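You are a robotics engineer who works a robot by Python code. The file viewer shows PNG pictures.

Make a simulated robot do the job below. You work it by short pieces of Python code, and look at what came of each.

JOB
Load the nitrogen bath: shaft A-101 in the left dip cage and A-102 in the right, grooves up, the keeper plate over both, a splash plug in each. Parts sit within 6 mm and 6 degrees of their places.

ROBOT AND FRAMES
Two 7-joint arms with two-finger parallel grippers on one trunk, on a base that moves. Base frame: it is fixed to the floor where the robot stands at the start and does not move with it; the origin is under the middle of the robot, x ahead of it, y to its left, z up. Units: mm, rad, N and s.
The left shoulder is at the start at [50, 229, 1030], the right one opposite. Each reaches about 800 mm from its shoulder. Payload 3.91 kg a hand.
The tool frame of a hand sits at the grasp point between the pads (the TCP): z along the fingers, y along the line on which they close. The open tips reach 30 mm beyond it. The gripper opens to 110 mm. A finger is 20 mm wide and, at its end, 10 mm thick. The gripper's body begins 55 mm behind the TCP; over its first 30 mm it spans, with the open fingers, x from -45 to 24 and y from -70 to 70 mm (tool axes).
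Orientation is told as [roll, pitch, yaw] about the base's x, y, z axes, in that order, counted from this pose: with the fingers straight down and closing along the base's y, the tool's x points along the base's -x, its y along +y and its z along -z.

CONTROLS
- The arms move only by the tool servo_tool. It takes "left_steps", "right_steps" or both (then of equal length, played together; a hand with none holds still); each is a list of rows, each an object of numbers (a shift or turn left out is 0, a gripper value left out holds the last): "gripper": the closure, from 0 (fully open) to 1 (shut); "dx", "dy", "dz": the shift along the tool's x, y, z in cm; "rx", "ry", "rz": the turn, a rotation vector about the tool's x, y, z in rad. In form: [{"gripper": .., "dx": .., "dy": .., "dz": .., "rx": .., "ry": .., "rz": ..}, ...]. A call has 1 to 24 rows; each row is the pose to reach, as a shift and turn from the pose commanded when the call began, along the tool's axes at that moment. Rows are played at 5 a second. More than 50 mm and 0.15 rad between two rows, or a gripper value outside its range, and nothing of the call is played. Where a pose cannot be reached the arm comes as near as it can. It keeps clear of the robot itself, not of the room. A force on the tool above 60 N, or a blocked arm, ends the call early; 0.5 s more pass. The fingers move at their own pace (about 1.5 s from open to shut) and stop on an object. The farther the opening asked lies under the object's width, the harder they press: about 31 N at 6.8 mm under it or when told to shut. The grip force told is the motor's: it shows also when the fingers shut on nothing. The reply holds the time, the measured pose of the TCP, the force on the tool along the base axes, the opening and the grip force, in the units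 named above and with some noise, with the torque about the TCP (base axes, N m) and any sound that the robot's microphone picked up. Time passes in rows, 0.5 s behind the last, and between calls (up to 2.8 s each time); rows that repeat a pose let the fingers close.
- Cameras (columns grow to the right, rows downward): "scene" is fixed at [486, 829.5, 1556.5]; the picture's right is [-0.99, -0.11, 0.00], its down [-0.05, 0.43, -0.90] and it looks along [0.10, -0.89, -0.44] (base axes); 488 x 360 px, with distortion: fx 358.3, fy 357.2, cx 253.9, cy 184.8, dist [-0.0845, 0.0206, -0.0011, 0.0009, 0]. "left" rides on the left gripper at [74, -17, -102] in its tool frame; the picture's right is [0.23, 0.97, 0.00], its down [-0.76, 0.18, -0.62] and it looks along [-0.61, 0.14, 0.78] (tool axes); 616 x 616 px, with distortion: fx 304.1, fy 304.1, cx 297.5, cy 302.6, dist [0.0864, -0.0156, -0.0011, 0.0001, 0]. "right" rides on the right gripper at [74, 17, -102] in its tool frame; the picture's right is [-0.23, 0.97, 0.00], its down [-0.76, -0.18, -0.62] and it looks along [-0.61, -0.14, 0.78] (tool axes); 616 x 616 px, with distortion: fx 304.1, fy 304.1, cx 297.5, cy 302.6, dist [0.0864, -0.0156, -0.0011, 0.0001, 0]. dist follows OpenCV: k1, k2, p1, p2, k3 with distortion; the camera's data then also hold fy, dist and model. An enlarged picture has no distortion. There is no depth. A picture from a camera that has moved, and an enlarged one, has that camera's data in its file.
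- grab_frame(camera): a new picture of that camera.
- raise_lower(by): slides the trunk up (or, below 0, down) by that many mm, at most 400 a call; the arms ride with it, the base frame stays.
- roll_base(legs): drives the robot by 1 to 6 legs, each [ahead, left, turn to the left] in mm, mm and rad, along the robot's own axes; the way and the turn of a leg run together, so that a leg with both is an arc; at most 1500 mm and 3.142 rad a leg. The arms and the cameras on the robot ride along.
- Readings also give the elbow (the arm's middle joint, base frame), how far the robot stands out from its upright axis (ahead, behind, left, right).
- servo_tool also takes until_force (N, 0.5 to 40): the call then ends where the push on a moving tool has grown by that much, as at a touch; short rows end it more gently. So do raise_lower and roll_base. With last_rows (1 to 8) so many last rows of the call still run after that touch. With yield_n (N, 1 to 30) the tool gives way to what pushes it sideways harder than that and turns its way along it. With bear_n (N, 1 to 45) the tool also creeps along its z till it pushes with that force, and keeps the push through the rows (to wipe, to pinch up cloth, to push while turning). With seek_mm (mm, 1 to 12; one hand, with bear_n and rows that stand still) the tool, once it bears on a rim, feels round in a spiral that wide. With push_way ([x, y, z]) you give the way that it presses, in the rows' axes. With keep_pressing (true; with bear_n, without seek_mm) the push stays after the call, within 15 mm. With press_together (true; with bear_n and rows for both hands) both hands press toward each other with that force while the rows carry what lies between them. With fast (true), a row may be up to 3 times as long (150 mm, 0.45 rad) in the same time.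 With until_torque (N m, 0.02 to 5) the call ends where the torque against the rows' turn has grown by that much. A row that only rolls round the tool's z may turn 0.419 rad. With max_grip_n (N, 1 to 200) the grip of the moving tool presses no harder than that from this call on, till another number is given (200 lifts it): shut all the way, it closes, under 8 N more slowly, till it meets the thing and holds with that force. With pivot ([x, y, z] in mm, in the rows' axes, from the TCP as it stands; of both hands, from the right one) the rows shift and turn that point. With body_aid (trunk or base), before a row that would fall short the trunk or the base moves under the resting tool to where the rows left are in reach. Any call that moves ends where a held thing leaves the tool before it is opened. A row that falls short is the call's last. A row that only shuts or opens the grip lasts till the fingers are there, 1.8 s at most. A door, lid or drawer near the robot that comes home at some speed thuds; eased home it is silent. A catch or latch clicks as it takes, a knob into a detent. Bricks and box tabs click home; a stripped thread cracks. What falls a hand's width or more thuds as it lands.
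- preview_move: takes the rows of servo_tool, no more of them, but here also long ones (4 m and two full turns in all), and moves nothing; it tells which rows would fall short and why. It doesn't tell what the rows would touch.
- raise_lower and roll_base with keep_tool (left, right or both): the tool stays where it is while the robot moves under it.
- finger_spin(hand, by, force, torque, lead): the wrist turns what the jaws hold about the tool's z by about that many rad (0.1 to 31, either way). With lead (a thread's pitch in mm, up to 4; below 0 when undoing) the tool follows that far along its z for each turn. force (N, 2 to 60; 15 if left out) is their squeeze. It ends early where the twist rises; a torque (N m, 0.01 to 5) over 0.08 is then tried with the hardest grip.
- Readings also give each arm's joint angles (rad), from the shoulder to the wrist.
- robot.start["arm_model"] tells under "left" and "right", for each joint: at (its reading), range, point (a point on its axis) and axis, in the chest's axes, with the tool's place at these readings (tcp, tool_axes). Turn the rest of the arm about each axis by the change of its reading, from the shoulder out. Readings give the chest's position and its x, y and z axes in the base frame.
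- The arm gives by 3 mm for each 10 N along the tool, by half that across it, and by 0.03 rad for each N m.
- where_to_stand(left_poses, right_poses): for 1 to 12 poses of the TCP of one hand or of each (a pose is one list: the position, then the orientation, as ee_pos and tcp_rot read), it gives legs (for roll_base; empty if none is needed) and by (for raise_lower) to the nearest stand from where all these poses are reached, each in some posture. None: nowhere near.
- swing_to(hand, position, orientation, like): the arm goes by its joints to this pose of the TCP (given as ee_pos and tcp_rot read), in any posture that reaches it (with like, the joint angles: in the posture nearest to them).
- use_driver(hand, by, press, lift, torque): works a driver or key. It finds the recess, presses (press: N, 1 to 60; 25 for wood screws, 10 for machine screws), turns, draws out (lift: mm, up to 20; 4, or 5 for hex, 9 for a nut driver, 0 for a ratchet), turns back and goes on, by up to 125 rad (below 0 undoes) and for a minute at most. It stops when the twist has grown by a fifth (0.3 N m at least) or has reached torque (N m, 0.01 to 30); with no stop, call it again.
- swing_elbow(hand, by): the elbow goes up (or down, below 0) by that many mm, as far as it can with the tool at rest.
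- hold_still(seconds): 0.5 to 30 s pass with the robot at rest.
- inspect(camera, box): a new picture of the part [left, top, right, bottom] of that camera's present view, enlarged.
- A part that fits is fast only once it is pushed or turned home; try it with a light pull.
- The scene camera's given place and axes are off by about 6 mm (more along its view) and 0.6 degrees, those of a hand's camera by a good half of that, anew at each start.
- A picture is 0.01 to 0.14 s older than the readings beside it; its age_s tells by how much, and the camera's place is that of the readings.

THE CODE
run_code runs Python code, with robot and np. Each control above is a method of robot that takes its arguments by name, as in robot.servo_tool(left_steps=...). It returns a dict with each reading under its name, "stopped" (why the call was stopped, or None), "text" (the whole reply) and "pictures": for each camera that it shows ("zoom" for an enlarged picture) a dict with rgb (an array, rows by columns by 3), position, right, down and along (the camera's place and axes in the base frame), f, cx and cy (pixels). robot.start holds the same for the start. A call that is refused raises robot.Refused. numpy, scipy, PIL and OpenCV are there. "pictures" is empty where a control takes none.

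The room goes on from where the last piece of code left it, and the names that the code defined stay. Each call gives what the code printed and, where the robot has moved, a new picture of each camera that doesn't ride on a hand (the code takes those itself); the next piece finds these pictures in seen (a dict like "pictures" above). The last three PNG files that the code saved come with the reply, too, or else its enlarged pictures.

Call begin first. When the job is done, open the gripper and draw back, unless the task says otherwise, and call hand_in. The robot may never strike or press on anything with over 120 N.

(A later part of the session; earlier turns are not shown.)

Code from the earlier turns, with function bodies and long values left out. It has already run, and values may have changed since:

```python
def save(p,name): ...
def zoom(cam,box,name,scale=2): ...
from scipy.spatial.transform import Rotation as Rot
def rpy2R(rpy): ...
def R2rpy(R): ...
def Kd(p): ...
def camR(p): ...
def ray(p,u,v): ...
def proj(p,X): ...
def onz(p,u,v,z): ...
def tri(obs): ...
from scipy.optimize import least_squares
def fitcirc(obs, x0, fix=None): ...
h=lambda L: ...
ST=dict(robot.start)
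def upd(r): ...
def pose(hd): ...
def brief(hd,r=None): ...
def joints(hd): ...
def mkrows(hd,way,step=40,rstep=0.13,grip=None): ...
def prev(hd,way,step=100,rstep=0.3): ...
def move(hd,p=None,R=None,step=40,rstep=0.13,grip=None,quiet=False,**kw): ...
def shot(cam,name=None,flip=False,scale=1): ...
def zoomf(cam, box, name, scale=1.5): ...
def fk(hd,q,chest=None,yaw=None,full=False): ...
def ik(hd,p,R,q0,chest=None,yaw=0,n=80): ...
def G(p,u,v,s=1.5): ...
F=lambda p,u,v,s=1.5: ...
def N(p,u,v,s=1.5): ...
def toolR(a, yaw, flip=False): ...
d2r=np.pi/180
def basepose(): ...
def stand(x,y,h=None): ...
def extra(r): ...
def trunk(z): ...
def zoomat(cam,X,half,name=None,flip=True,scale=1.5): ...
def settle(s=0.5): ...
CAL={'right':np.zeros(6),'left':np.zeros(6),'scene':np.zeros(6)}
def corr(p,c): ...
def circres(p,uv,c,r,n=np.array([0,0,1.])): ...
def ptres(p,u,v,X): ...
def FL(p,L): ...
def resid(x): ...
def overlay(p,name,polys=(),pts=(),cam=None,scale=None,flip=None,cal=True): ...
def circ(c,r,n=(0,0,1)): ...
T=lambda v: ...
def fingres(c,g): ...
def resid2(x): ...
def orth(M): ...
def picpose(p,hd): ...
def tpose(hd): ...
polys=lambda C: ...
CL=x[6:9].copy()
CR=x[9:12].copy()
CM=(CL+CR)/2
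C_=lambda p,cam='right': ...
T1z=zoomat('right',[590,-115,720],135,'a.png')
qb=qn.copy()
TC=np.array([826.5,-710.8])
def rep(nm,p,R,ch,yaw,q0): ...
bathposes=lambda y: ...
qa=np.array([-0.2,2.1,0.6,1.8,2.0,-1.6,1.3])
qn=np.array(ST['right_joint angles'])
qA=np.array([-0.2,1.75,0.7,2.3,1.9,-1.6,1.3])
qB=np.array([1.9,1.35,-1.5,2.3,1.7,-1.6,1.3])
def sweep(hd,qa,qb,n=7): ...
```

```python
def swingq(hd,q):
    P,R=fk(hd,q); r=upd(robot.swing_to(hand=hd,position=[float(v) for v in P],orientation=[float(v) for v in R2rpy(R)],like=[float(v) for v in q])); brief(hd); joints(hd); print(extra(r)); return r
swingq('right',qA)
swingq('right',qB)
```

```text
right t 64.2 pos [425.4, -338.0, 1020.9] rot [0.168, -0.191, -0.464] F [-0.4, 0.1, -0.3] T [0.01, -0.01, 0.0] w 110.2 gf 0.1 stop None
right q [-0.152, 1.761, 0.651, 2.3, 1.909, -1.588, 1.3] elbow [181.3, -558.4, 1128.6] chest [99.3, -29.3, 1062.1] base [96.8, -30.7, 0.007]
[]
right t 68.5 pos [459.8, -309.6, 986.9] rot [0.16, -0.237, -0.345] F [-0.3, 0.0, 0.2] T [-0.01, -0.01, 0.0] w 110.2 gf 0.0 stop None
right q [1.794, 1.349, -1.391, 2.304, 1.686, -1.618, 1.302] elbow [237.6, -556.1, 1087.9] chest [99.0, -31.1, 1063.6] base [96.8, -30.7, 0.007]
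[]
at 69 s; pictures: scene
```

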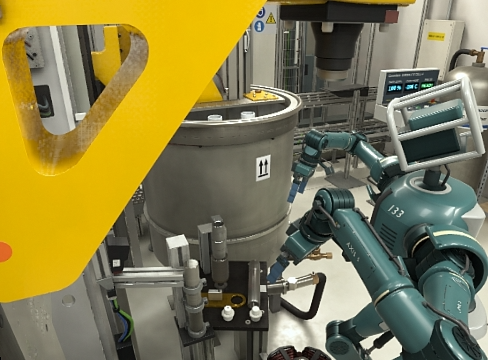

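```python
move('right',[530,-160,980],rpy2R([0,0,0.1]),quiet=True); joints('right')
move('right',[570,-120,860],rpy2R([0,0,0.1]),quiet=True); settle(); joints('right')
T2=zoomat('right',[590,-118,720],165,'a.png')
move('right',[575,-110,880],rpy2R([0,0.1,-1.47]),quiet=True); settle(); joints('right')
T3=zoomat('right',[590,-118,720],150,'b.png')
```

```text
["right joints allow a turn about the tool's z of: [1.92, -4.014]"]
right q [1.794, 0.646, -1.501, 1.82, 1.796, -1.731, 1.108] elbow [405.6, -426.3, 1121.1] chest [99.7, -29.0, 1062.9] base [96.8, -30.7, 0.007]
    ["right joints allow a turn about the tool's z of: [1.92, -4.014]"]
right q [1.571, 0.501, -1.621, 1.658, 1.562, -1.513, 1.061] elbow [432.5, -388.6, 1066.7] chest [99.9, -29.1, 1066.3] base [96.8, -30.7, 0.007]
    ["right joints allow a turn about the tool's z of: [0.349, -5.585]"]
right q [1.569, 0.515, -1.571, 1.637, 1.625, -1.487, 2.597] elbow [429.9, -391.7, 1070.8] chest [100.7, -29.7, 1068.6] base [96.8, -30.7, 0.007]
at 75 s; pictures: scene, a.png, b.png
```

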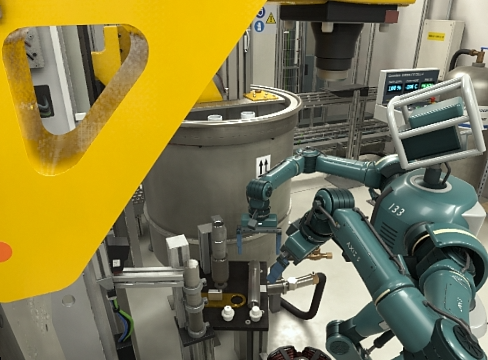

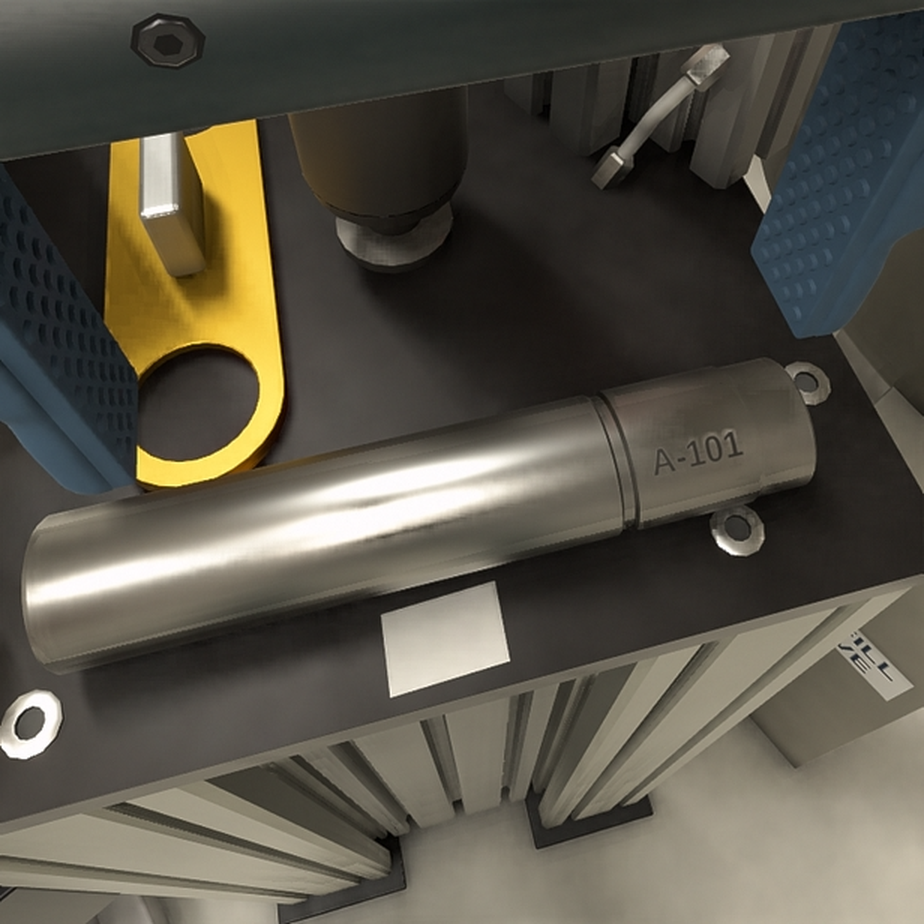

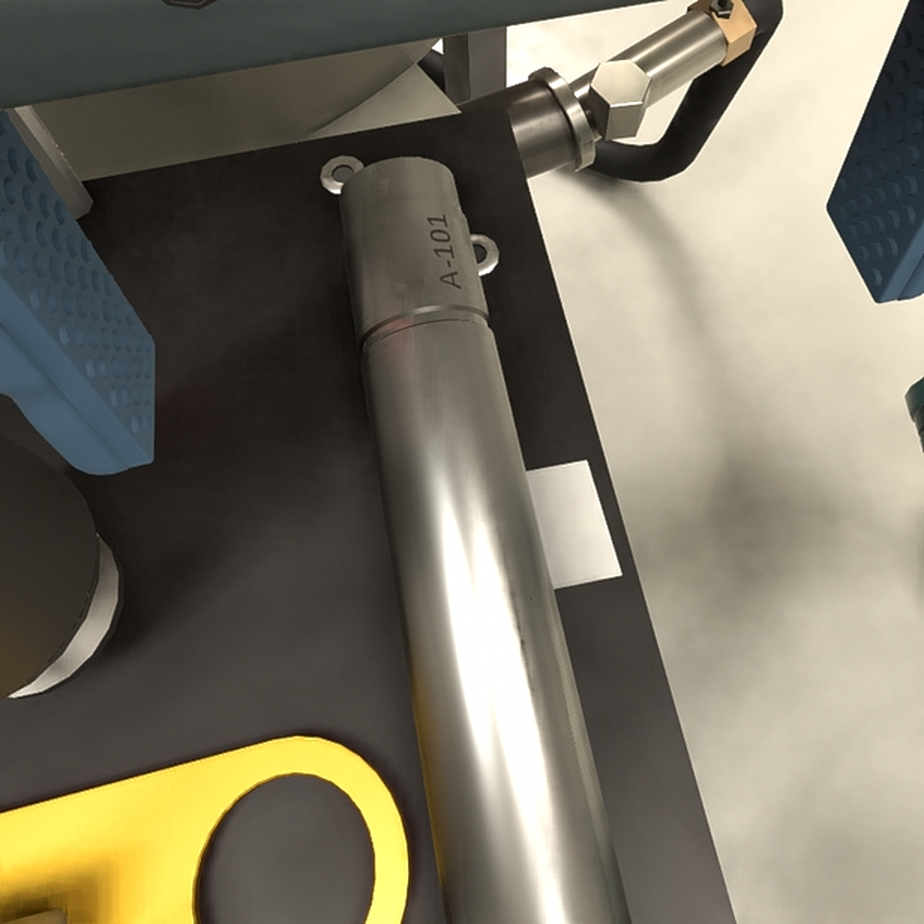

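```python
def Fc(p,u,v): 
    cam=p.get('cam','right'); return (corr(p,CAL[cam]),)+F(p,u,v)[1:]
print('label',tri([Fc(T2,495,582),Fc(T3,587,460),Fc(T1z,501,553)]),tri([Fc(T2,510,660),Fc(T3,622,575)]) ,tri([Fc(T2,510,660),Fc(T3,587,460),Fc(T1z,519,613)]),tri([Fc(T2,390,697),Fc(T3,622,575),Fc(T1z,429,656)]))
print('bolts',tri([Fc(T2,738,529),Fc(T3,478,254),Fc(T1z,687,485)]),tri([Fc(T2,806,383),Fc(T3,343,174),Fc(T1z,737,353)]))
def cylres(obs,a,u,r):
    out=[]
    for o_ in obs:
        o,w=ray(*o_); n=np.cross(w,u); n/=np.linalg.norm(n); out.append(abs((a-o)@n)-r)
    return np.array(out)
obs=[Fc(T2,*p) for p in[(60,512),(300,455),(585,397),(690,372),(400,586),(620,530),(700,509),(200,638)]]+[Fc(T3,*p) for p in[(363,345),(385,500),(415,720),(445,920),(493,330),(527,470),(555,590),(622,920)]]+[Fc(T1z,*p) for p in[(165,538),(555,392),(590,503),(400,578)]]
def f_(x): return cylres(obs,np.array([x[0],-120,x[1]]),np.array([np.sin(x[2]),-np.cos(x[2]),0]),x[3])
s=least_squares(f_,[590,720,0.1,20]); print(s.x,s.fun.round(2))
A1=np.array([s.x[0],-120,s.x[1]]); U1=np.array([np.sin(s.x[2]),-np.cos(s.x[2]),0]); rs=s.x[3]
def fitend(pts,A,U,r,s0):
    s=least_squares(lambda x:np.concatenate([circres(p[0],[p[1:]],A+U*x[0],r,U) for p in pts]),[s0]); return s.x[0],s.fun.round(1)
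print('bottom',fitend([Fc(T2,23,580),Fc(T2,30,540),Fc(T2,30,635),Fc(T1z,141,580),Fc(T1z,150,640)],A1,U1,rs-0.5,-110))
print('top',fitend([Fc(T2,816,440),Fc(T2,800,390),Fc(T3,400,157),Fc(T3,440,163),Fc(T3,365,167),Fc(T1z,732,400)],A1,U1,18,110))
print('groove',fitend([Fc(T2,620,460),Fc(T3,425,314),Fc(T1z,590,445)],A1,U1,19.5,50))
```

```text
label (array([ 557.8, -122.2,  739.7]), [2.8, 6.4, 3.7]) (array([ 547.5, -113.1,  681.9]), [16.5, 16.5]) (array([ 550. , -127.4,  700.5]), [1.0, 0.3, 1.0]) (array([545.2, -94.4, 700.3]), [0.9, 0.1, 0.9])
bolts (array([ 575.6, -199.1,  702.2]), [0.9, 0.3, 0.8]) (array([ 619.9, -236.9,  700.5]), [1.0, 0.1, 0.9])
[589.34  720.36    0.103  19.438] [-1.03  0.16 -1.01 -0.44  0.59 -0.1  -0.52  1.43 -0.4  -0.2   0.32  0.12 -0.02  0.57  0.71 -1.09  1.02  1.45 -0.69 -0.86]
bottom (np.float64(-111.92500079369154), array([-0.5, -0.9, -0.4,  0.9,  0.9]))
top (np.float64(113.57841507541204), array([ 0.7,  0.4, -6.2,  2.4, -3. ,  5.7]))
groove (np.float64(47.48826041749105), array([-3.4, -4.8, -0.7]))
at 75 s; pictures: none, as the robot has not moved
```

```python
def fine(hd,p,R=None,n=2,tol=0.6,**kw):
    # small corrections from the picture pose
    for i in range(n):
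        P_,R_=tpose(hd); P2,R2=pose(hd); P_=(P_+P2)/2; R_=orth(R_+R2)
        Rt=R_ if R is None else R
        d=R_.T@(np.array(p)-P_); w=Rot.from_matrix(R_.T@Rt).as_rotvec()
        if np.linalg.norm(d)<tol and np.linalg.norm(w)<0.003: break
        row=dict(dx=d[0]/10,dy=d[1]/10,dz=d[2]/10,rx=w[0],ry=w[1],rz=w[2]); row={k:float(v) for k,v in row.items()}
        upd(robot.servo_tool(**{hd+'_steps':[row,row,row]},**kw))
    brief(hd)
def rel(hd,d,n=None,step=10,hold=0,grip=None,**kw):
    # world shift from the commanded pose
    P_,R_=pose(hd); d=R_.T@np.array(d,float); n=n or max(1,int(np.ceil(np.linalg.norm(d)/step)))
    rows=[dict(dx=float(d[0]*i/n/10),dy=float(d[1]*i/n/10),dz=float(d[2]*i/n/10)) for i in list(range(1,n+1))+[n]*hold]
    if grip is not None:
        for r_ in rows: r_['gripper']=grip
    r=upd(robot.servo_tool(**{hd+'_steps':rows},**kw)); brief(hd); 
    if extra(r): print('   ',extra(r))
    return r
def grip(hd,g,n=3,**kw):
    r=upd(robot.servo_tool(**{hd+'_steps':[{'gripper':float(g)}]*n},**kw)); brief(hd)
    if extra(r): print('   ',extra(r))
    return r
Rg=rpy2R([0,0.35,-np.pi/2+0.103]); Pg=A1-1*U1-15.5*Rg[:,2]; print(Pg)
move('right',Pg+[0,0,70],Rg,grip=0.36,quiet=True); fine('right',Pg+[0,0,70],Rg); joints('right')
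rel('right',[0,0,-70],until_force=8,hold=2)
G1=shot('right','r.png',flip=True,scale=1.5)
zoomat('scene',[590,-120,760],50,'a.png')
```

```text
[ 589.784 -124.292  734.92 ]
right t 76.3 pos [591.5, -123.1, 802.7] rot [0.0, 0.353, -1.469] F [-0.1, 0.7, -0.5] T [-0.02, -0.01, 0.01] w 69.9 gf 0.0 stop None
   err mm 3.0 rad 0.003
    ["right joints allow a turn about the tool's z of: [0.524, -5.236]"]
right t 77.6 pos [589.4, -123.6, 805.6] rot [0.0, 0.351, -1.469] F [-0.6, 0.0, 0.3] T [0.01, 0.02, 0.02] w 69.9 gf 0.1 stop None
right q [1.37, 0.627, -1.548, 1.574, 1.648, -1.216, 2.375] elbow [409.8, -423.0, 1013.6] chest [98.8, -29.1, 1067.6] base [96.8, -30.7, 0.007]
right t 81.0 pos [589.4, -125.0, 735.2] rot [0.0, 0.351, -1.469] F [0.0, -1.0, -1.2] T [0.0, 0.0, -0.01] w 69.9 gf 0.0 stop None
at 81 s; pictures: scene, r.png, a.png
```

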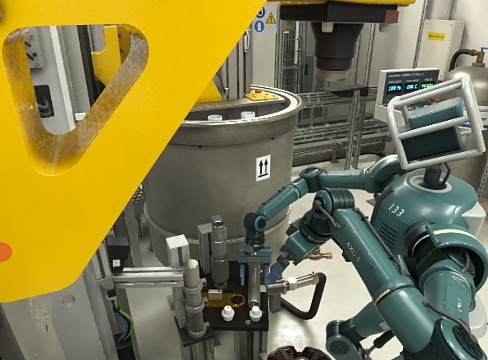

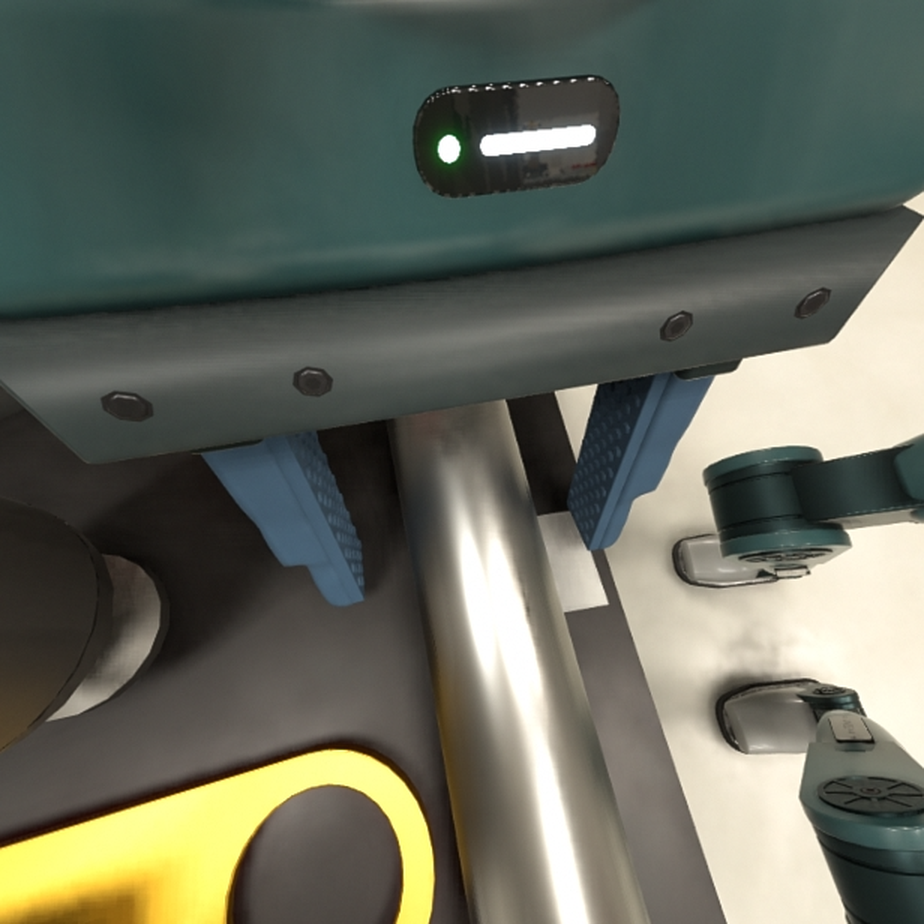

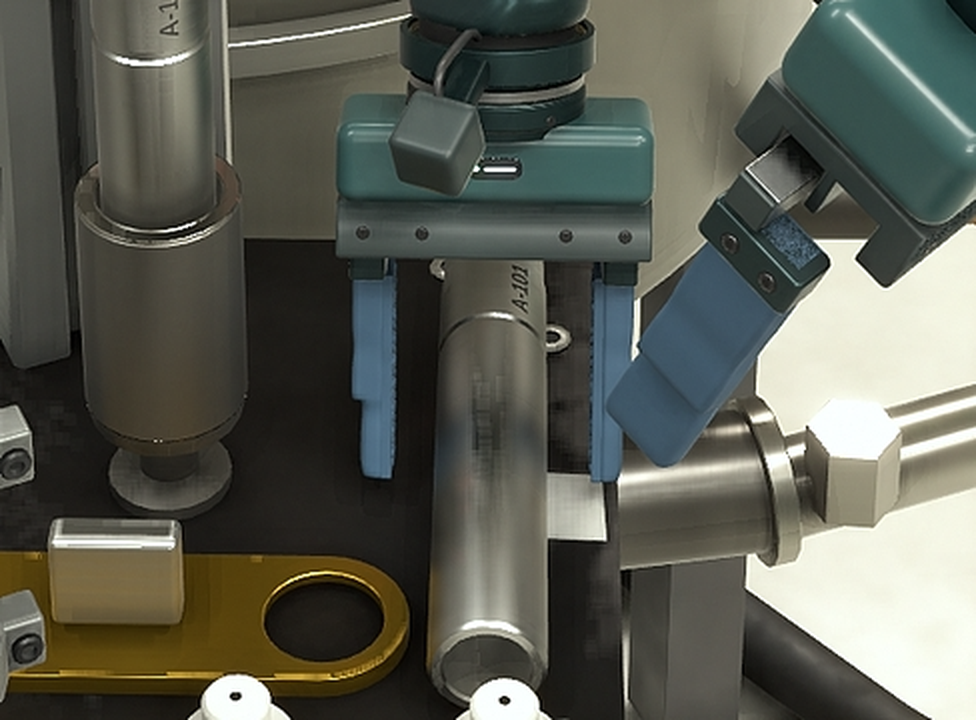

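```python
settle(1); brief('right')
grip('right',0.6,n=2); grip('right',1.0,n=4)
rel('right',[0,0,12],step=3,hold=3); settle(1); brief('right')
G2=shot('right','r.png',flip=True,scale=1.5)
zoomat('scene',[590,-120,760],50,'a.png')
```

```text
right t 82.0 pos [589.4, -125.1, 735.6] rot [0.0, 0.351, -1.469] F [-0.6, -0.1, -0.1] T [-0.03, 0.0, 0.02] w 69.9 gf 0.1 stop None
right t 83.0 pos [589.5, -125.1, 735.6] rot [0.0, 0.351, -1.469] F [0.2, -0.6, 0.0] T [-0.02, 0.02, -0.03] w 43.9 gf 0.0 stop None
right t 84.2 pos [589.5, -125.1, 735.6] rot [0.002, 0.351, -1.469] F [0.4, -0.1, -0.9] T [-0.01, 0.0, 0.05] w 39.5 gf 30.9 stop None
right t 85.7 pos [589.4, -124.5, 746.8] rot [0.001, 0.345, -1.471] F [0.2, 0.6, -9.3] T [-0.13, -0.01, 0.03] w 39.5 gf 31.4 stop None
right t 86.7 pos [589.3, -124.4, 746.6] rot [0.001, 0.345, -1.471] F [0.1, -0.4, -9.4] T [-0.12, 0.01, -0.02] w 39.5 gf 30.5 stop None
at 87 s; pictures: scene, r.png, a.png
```

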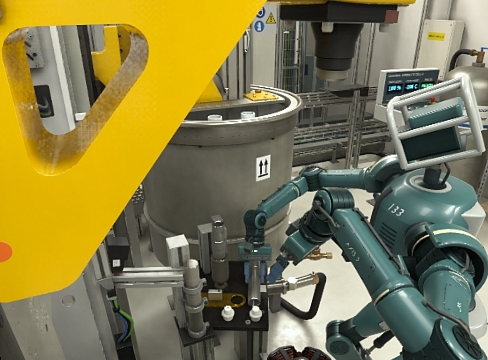

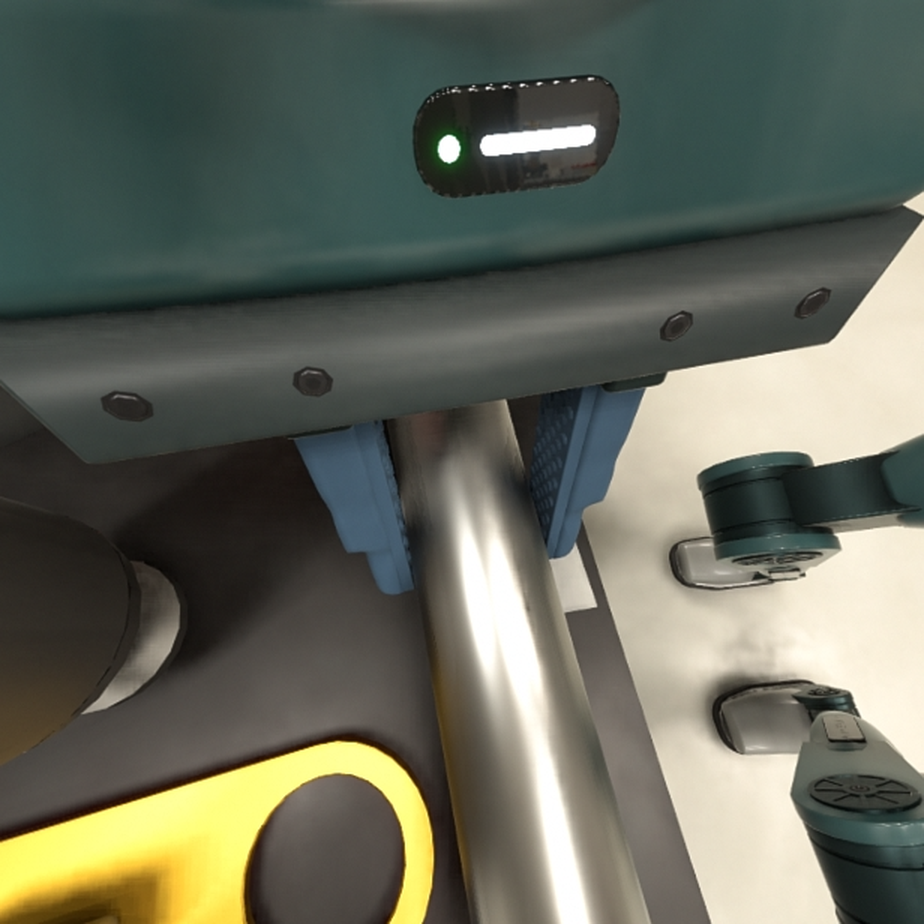

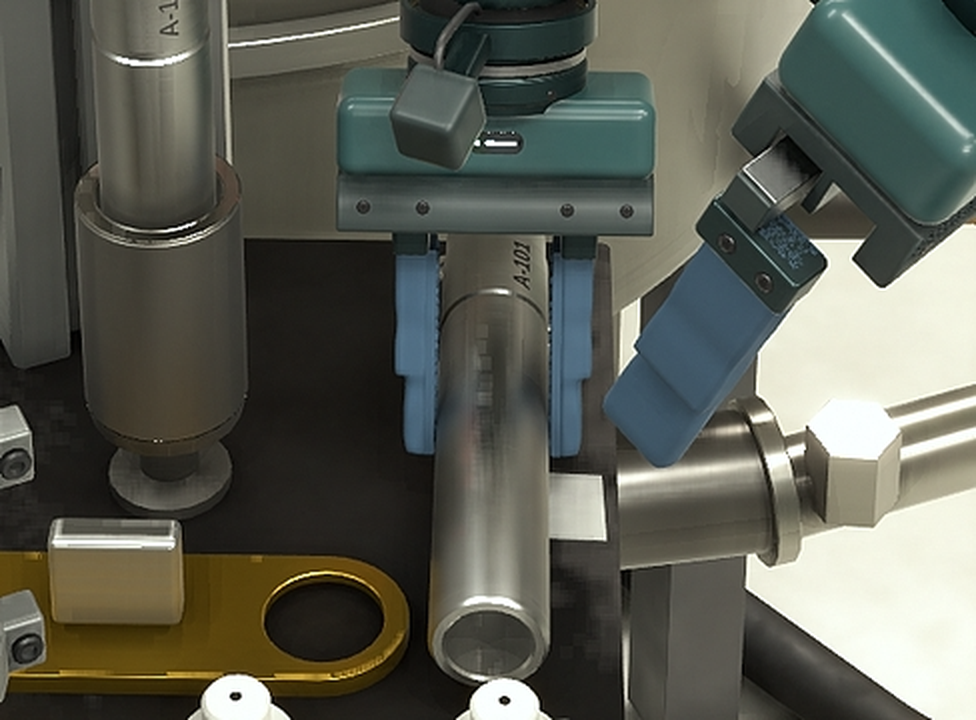

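```python
move('right',[585,-125,820],Rg,step=15,quiet=True)
move('right',[540,-130,880],Rg,step=15)
Rup=lambda yaw:rpy2R([0,0.35-np.pi/2,yaw])
prev('right',[([540,-130,880],rpy2R([0,-0.2,-0.6])),([555,-125,880],Rup(0.3)),([578,-120,825],Rup(0.3))],step=40,rstep=0.15)
P_,R_=pose('right')
for r_ in mkrows('right',[([540,-130,880],rpy2R([0,-0.2,-0.6])),([555,-125,880],Rup(0.3))],40,0.3):
    Ri=R_@Rot.from_rotvec([r_['rx'],r_['ry'],r_['rz']]).as_matrix(); Pi=P_+R_@np.array([r_['dx'],r_['dy'],r_['dz']])*10
    u=Ri@Rg.T@U1; c=Pi+15.5*Ri[:,2]; print((c+u*112).round(),(c-u*112).round())
```

```text
["right joints allow a turn about the tool's z of: [0.524, -5.236]"]
right t 89.8 pos [539.1, -128.7, 879.7] rot [-0.001, 0.348, -1.47] F [0.2, 0.2, -10.1] T [-0.1, 0.0, -0.04] w 39.5 gf 30.9 stop None
   err mm 1.6 rad 0.003
    ["right joints allow a turn about the tool's z of: [0.349, -5.585]"]
18 rows: every row is in reach
[ 573. -231.  880.] [505. -20. 850.]
[ 593. -221.  895.] [486. -34. 834.]
[ 610. -206.  910.] [472. -54. 819.]
[ 621. -186.  923.] [464. -78. 806.]
[ 621. -170.  942.] [477. -91. 790.]
[ 615. -155.  958.] [ 495. -103.  777.]
[ 604. -141.  972.] [ 517. -112.  767.]
[ 588. -129.  981.] [ 542. -118.  762.]
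[ 569. -121.  987.] [ 569. -121.  763.]
at 90 s; pictures: scene
```

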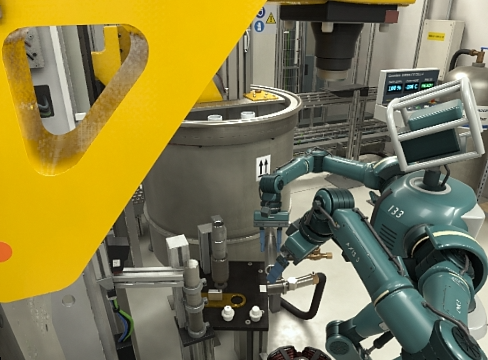

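```python
move('right',[540,-130,880],rpy2R([0,-0.2,-0.6]),rstep=0.07); joints('right')
move('right',[560,-125,870],Rup(0.3),rstep=0.07); joints('right')
move('left',[540,170,1040],rpy2R([0,-0.2,-1.15]),quiet=True); joints('left'); settle(1); brief('right')
P_,R_=tpose('right'); u=R_@Rg.T@U1; c=P_+15.5*R_[:,2]; print(c,u)
def shaftpolys(c,u,lo,hi,cam,r=20):
    w=c-np.array(cam); n=np.cross(u,w); n/=np.linalg.norm(n)
    return [np.array([c+u*lo+n*r,c+u*hi+n*r]),np.array([c+u*lo-n*r,c+u*hi-n*r]),circ(c+u*lo,r,u),circ(c+u*hi,r-2,u)]
za=zoomat('scene',c,60); overlay(za,'a.png',shaftpolys(c,u,-111,111,za['position']))
zb=zoomat('left',c,120); overlay(zb,'b.png',shaftpolys(c,u,-111,111,zb['position']))
```

```text
right t 93.3 pos [540.3, -130.7, 879.5] rot [0.001, -0.196, -0.599] F [-0.5, 0.3, -9.2] T [-0.04, -0.05, -0.01] w 39.5 gf 30.7 stop None
   err mm 0.9 rad 0.004
    ["right joints allow a turn about the tool's z of: [1.047, -4.887]"]
right q [1.625, 0.538, -1.651, 1.897, 1.415, -1.581, 1.969] elbow [429.1, -398.5, 1085.6] chest [100.1, -31.0, 1071.5] base [96.8, -30.7, 0.007]
right t 97.8 pos [558.9, -124.2, 870.2] rot [-0.019, -1.223, 0.314] F [-0.8, 0.0, -8.9] T [-0.04, 0.14, 0.01] w 39.5 gf 31.0 stop None
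   err mm 1.4 rad 0.008
    ["right joints allow a turn about the tool's z of: [2.967, -5.236]"]
right q [1.585, 0.726, -2.124, 2.311, -0.124, -1.262, 1.888] elbow [395.8, -453.0, 1059.6] chest [99.8, -29.6, 1066.7] base [96.8, -30.7, 0.007]
    ["left joints allow a turn about the tool's z of: [2.793, -3.316]"]
left q [1.936, 0.89, -1.527, 1.806, 1.923, -1.635, -0.192] elbow [342.5, 427.5, 1143.0] chest [99.6, -29.6, 1066.8] base [96.8, -30.7, 0.007]
right t 100.3 pos [560.2, -124.6, 869.5] rot [-0.017, -1.222, 0.31] F [-0.3, -0.5, -9.6] T [-0.05, 0.14, -0.01] w 39.5 gf 30.7 stop None
[ 574.03  -121.097  865.593] [-0.002  0.005  1.   ]
at 100 s; pictures: scene, a.png, b.png
```

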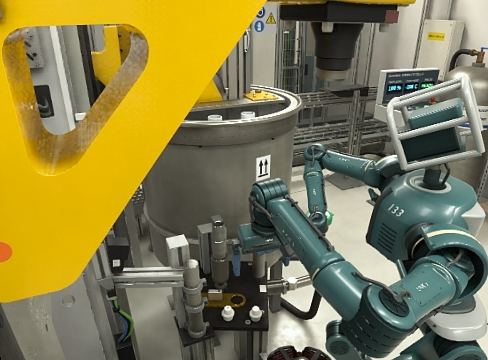

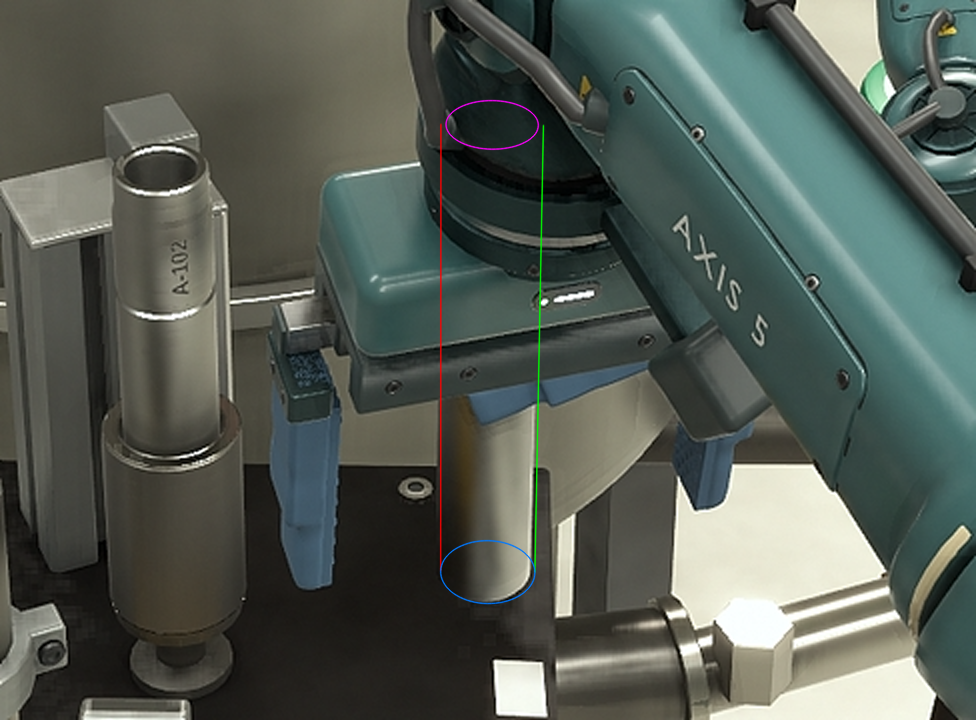

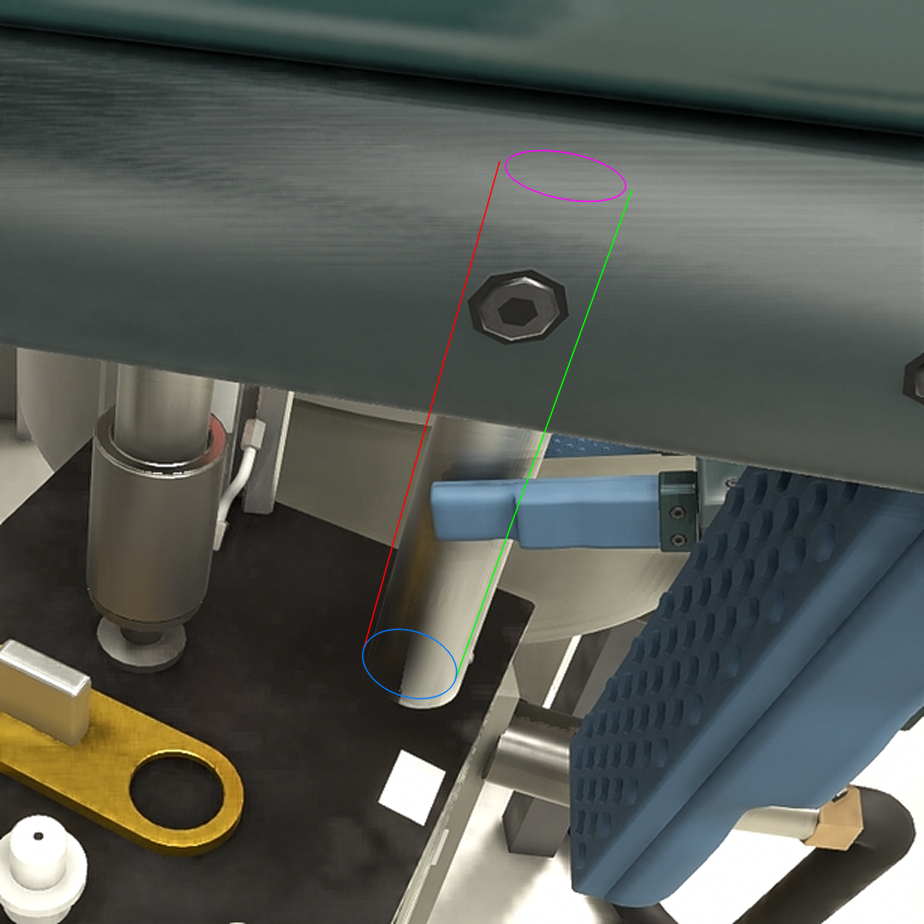

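```python
move('left',[490,200,1060],rpy2R([0,-0.45,-0.9]),quiet=True)
SP=np.array([600,-130,0.]); Ru=Rup(0.3)
tgt=np.array([600,-130,811.3+14])-15.5*Ru[:,2]
move('right',tgt,Ru,step=12,quiet=True); fine('right',tgt,Ru); joints('right')
rel('right',[0,0,-20],step=1.0,until_force=7); settle(1); brief('right')
P_,R_=tpose('right'); u=R_@Rg.T@U1; c=P_+15.5*R_[:,2]; print(c,u)
za=zoomat('scene',c,60); overlay(za,'a.png',shaftpolys(c,u,-111,111,za['position']))
zb=zoomat('left',c,120); overlay(zb,'b.png',shaftpolys(c,u,-111,111,zb['position']))
```

```text
left t 101.3 pos [489.6, 198.2, 1057.4] rot [0.001, -0.452, -0.898] F [0.1, -0.6, -0.5] T [0.0, 0.01, 0.02] w 110.0 gf 0.2 stop None
   err mm 3.2 rad 0.003
    ["left joints allow a turn about the tool's z of: [2.967, -2.967]"]
    ["right joints allow a turn about the tool's z of: [2.967, -5.236]"]
right t 104.4 pos [586.1, -133.5, 830.9] rot [0.0, -1.224, 0.294] F [-0.1, -0.3, -10.0] T [-0.06, 0.12, -0.01] w 39.5 gf 31.0 stop None
right q [1.517, 0.721, -2.152, 2.168, -0.222, -1.161, 1.951] elbow [397.7, -452.4, 1042.9] chest [101.1, -30.1, 1063.9] base [96.8, -30.7, 0.007]
right t 108.5 pos [585.8, -132.7, 819.5] rot [0.007, -1.227, 0.288] F [0.1, 0.3, -6.6] T [0.05, 0.12, -0.05] w 39.5 gf 30.5 stop stopped in row 18 (right hand): the force on the tool changed by as much as was asked; the commanded pose now lies on the row's line, as far along as the tool got
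    ["stopped in row 18 (right hand): the force on the tool changed by as much as was asked; the commanded pose now lies on the row's line, as far along as the tool got"]
right t 109.5 pos [585.9, -132.6, 819.5] rot [0.003, -1.225, 0.292] F [-0.2, 0.2, -8.0] T [0.03, 0.1, 0.02] w 39.5 gf 30.7 stop None
[ 599.655 -130.13   815.215] [-0.005 -0.003  1.   ]
at 109 s; pictures: scene, a.png, b.png
```

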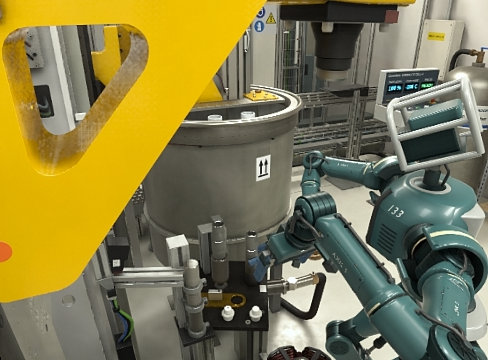

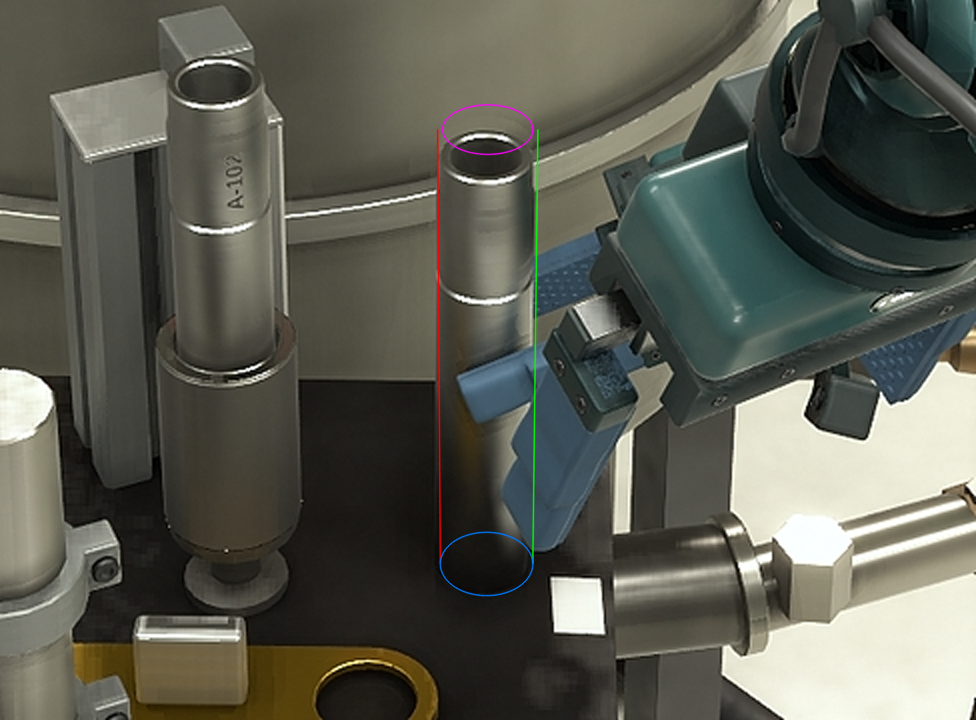

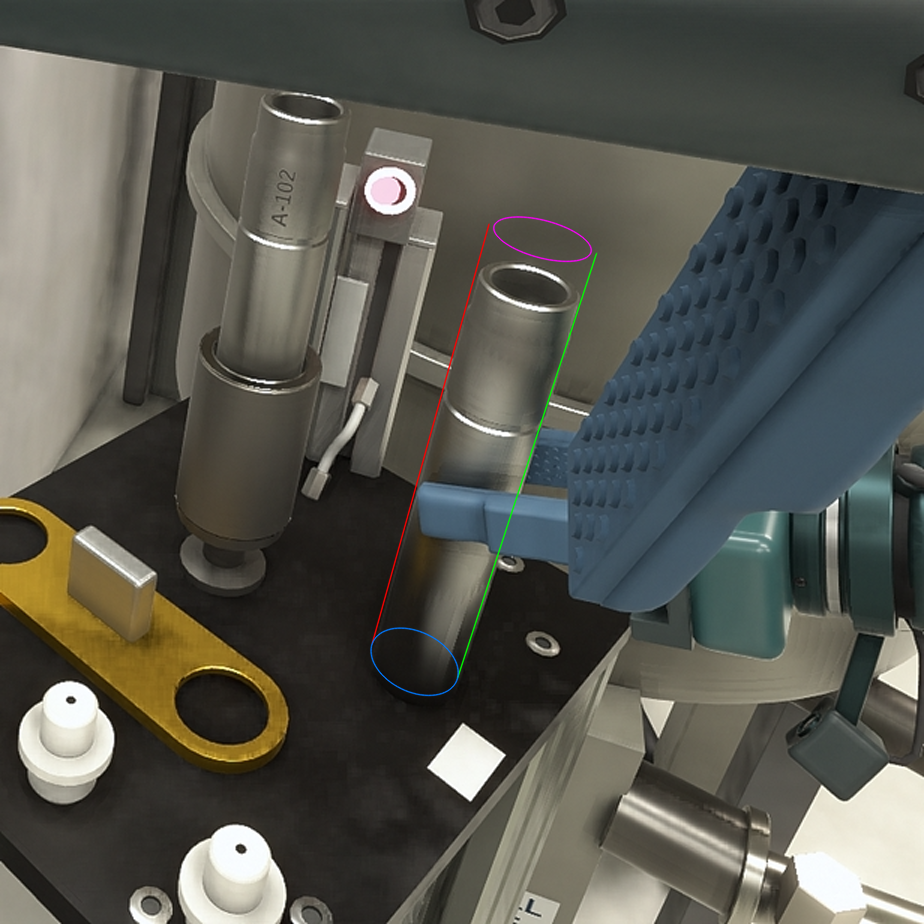

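```python
rel('right',[0,0,-1.2],n=2,hold=3); settle(0.6); brief('right')
while ST['right_ft_force'][2]<-2.0:
    rel('right',[0,0,-0.6],n=1,hold=3); settle(0.6); brief('right')
    if ST['right_ee_pos'][2]<814: break
```

```text
right t 110.5 pos [586.1, -132.6, 819.5] rot [0.003, -1.223, 0.291] F [-0.5, -0.4, -4.5] T [-0.01, 0.21, -0.02] w 39.5 gf 31.1 stop None
right t 111.1 pos [586.1, -132.6, 819.5] rot [0.005, -1.223, 0.289] F [-0.6, -0.4, -3.8] T [-0.01, 0.21, 0.02] w 39.5 gf 31.7 stop None
right t 112.0 pos [585.5, -132.7, 819.5] rot [0.001, -1.229, 0.293] F [1.3, 0.1, -0.3] T [0.02, 0.06, 0.01] w 39.5 gf 31.4 stop None
right t 112.6 pos [585.4, -132.7, 819.5] rot [0.001, -1.229, 0.293] F [0.6, 0.0, 1.2] T [0.03, 0.01, 0.02] w 39.5 gf 30.9 stop None
at 113 s; pictures: scene
```

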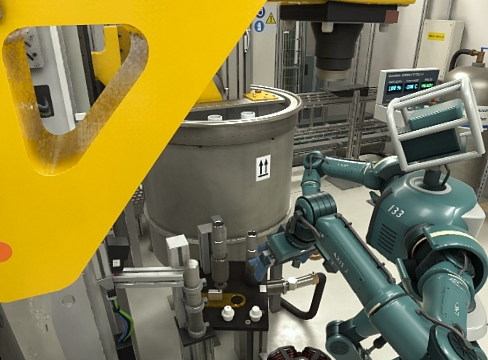

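```python
r=upd(robot.servo_tool(right_steps=[{'gripper':g} for g in (0.72,0.68,0.65,0.62,0.59,0.56,0.52,0.48,0.48)])); brief('right'); print(extra(r))
settle(1); brief('right')
zb=zoomat('left',c,120); overlay(zb,'b.png',shaftpolys(np.array([599.5,-130,700.3]),np.array([0,0,1.]),0,213,zb['position']))
G3=shot('right','r.png',flip=True,scale=1.5)
```

```text
right t 116.3 pos [585.6, -135.0, 819.1] rot [-0.014, -1.225, 0.311] F [-0.2, -0.1, -1.0] T [0.0, -0.04, 0.0] w 57.3 gf 0.1 stop None
[]
right t 117.3 pos [585.6, -135.0, 819.2] rot [-0.014, -1.225, 0.311] F [0.2, -0.9, -0.1] T [0.0, 0.02, -0.01] w 57.3 gf 0.2 stop None
at 117 s; pictures: scene, b.png, r.png
```

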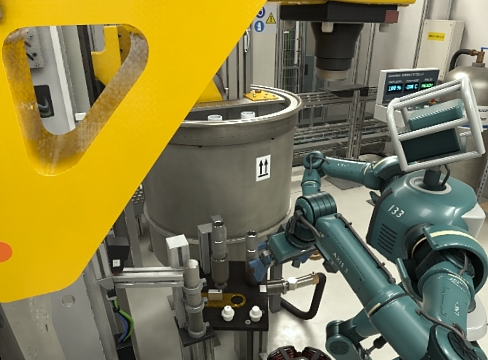

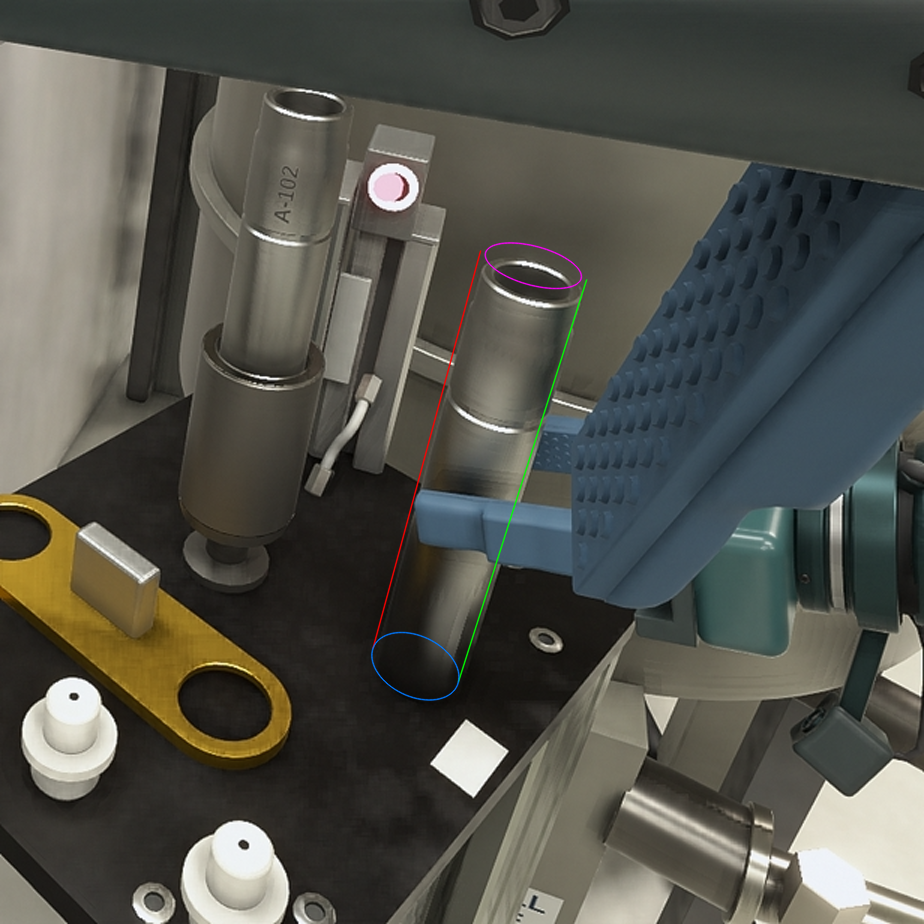

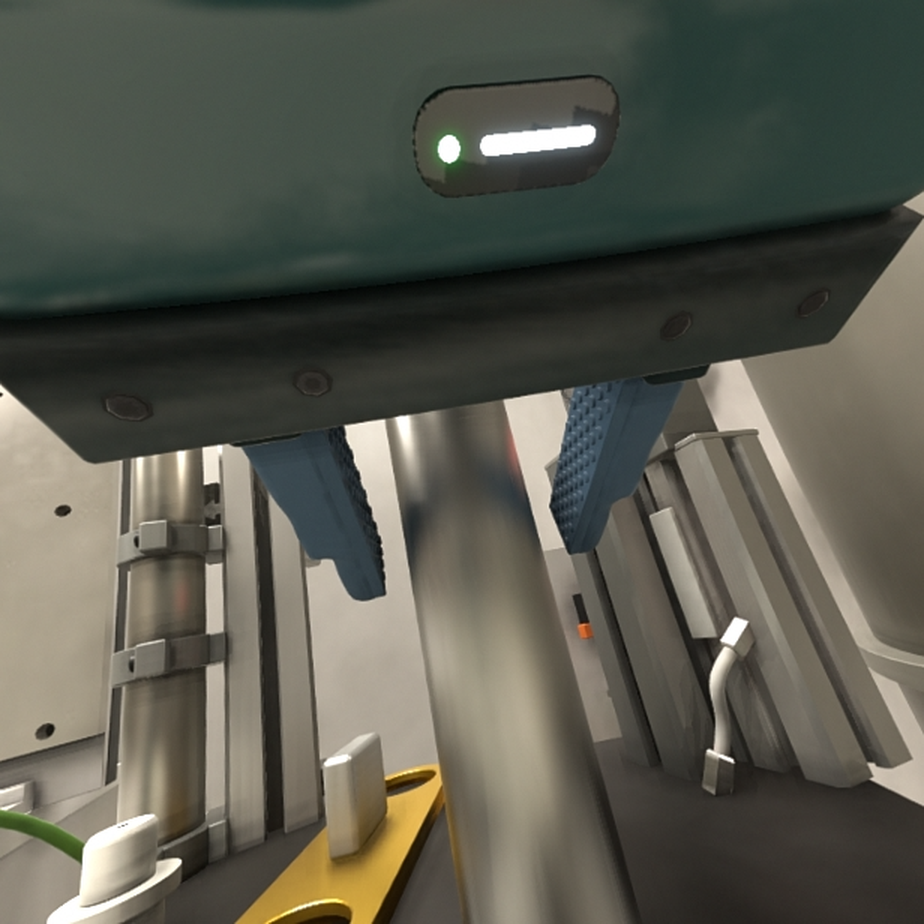

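```python
grip('right',0.2,n=3)
move('right',[565,-141,900],toolR(35*d2r,0.3),step=20,rstep=0.08,quiet=True)
Rq=toolR(65*d2r,0.3)
move('right',[585,-134,975],Rq,step=20,rstep=0.08,quiet=True); settle(); joints('right')
T4=zoomat('right',[620,-122,860],140,'a.png')
T4b=zoomat('right',[600,-130,700],60,'b.png')
T4c=zoomat('right',[600,-130,910],60,'c.png')
```

```text
right t 118.5 pos [585.6, -135.1, 819.2] rot [-0.014, -1.225, 0.311] F [-0.1, -0.2, -0.3] T [0.03, -0.01, -0.04] w 88.3 gf 0.1 stop None
right t 119.9 pos [564.6, -139.3, 896.8] rot [0.007, -0.962, 0.291] F [0.1, 0.2, 0.6] T [0.0, -0.01, -0.03] w 88.3 gf 0.0 stop None
   err mm 3.6 rad 0.006
    ["right joints allow a turn about the tool's z of: [2.967, -5.236]"]
    ["right joints allow a turn about the tool's z of: [2.094, -3.84]"]
right q [2.133, 0.621, -1.97, 1.923, 1.609, -1.122, 0.995] elbow [379.6, -425.0, 1197.6] chest [98.8, -30.7, 1064.3] base [96.8, -30.7, 0.007]
at 122 s; pictures: scene, a.png, b.png, c.png
```

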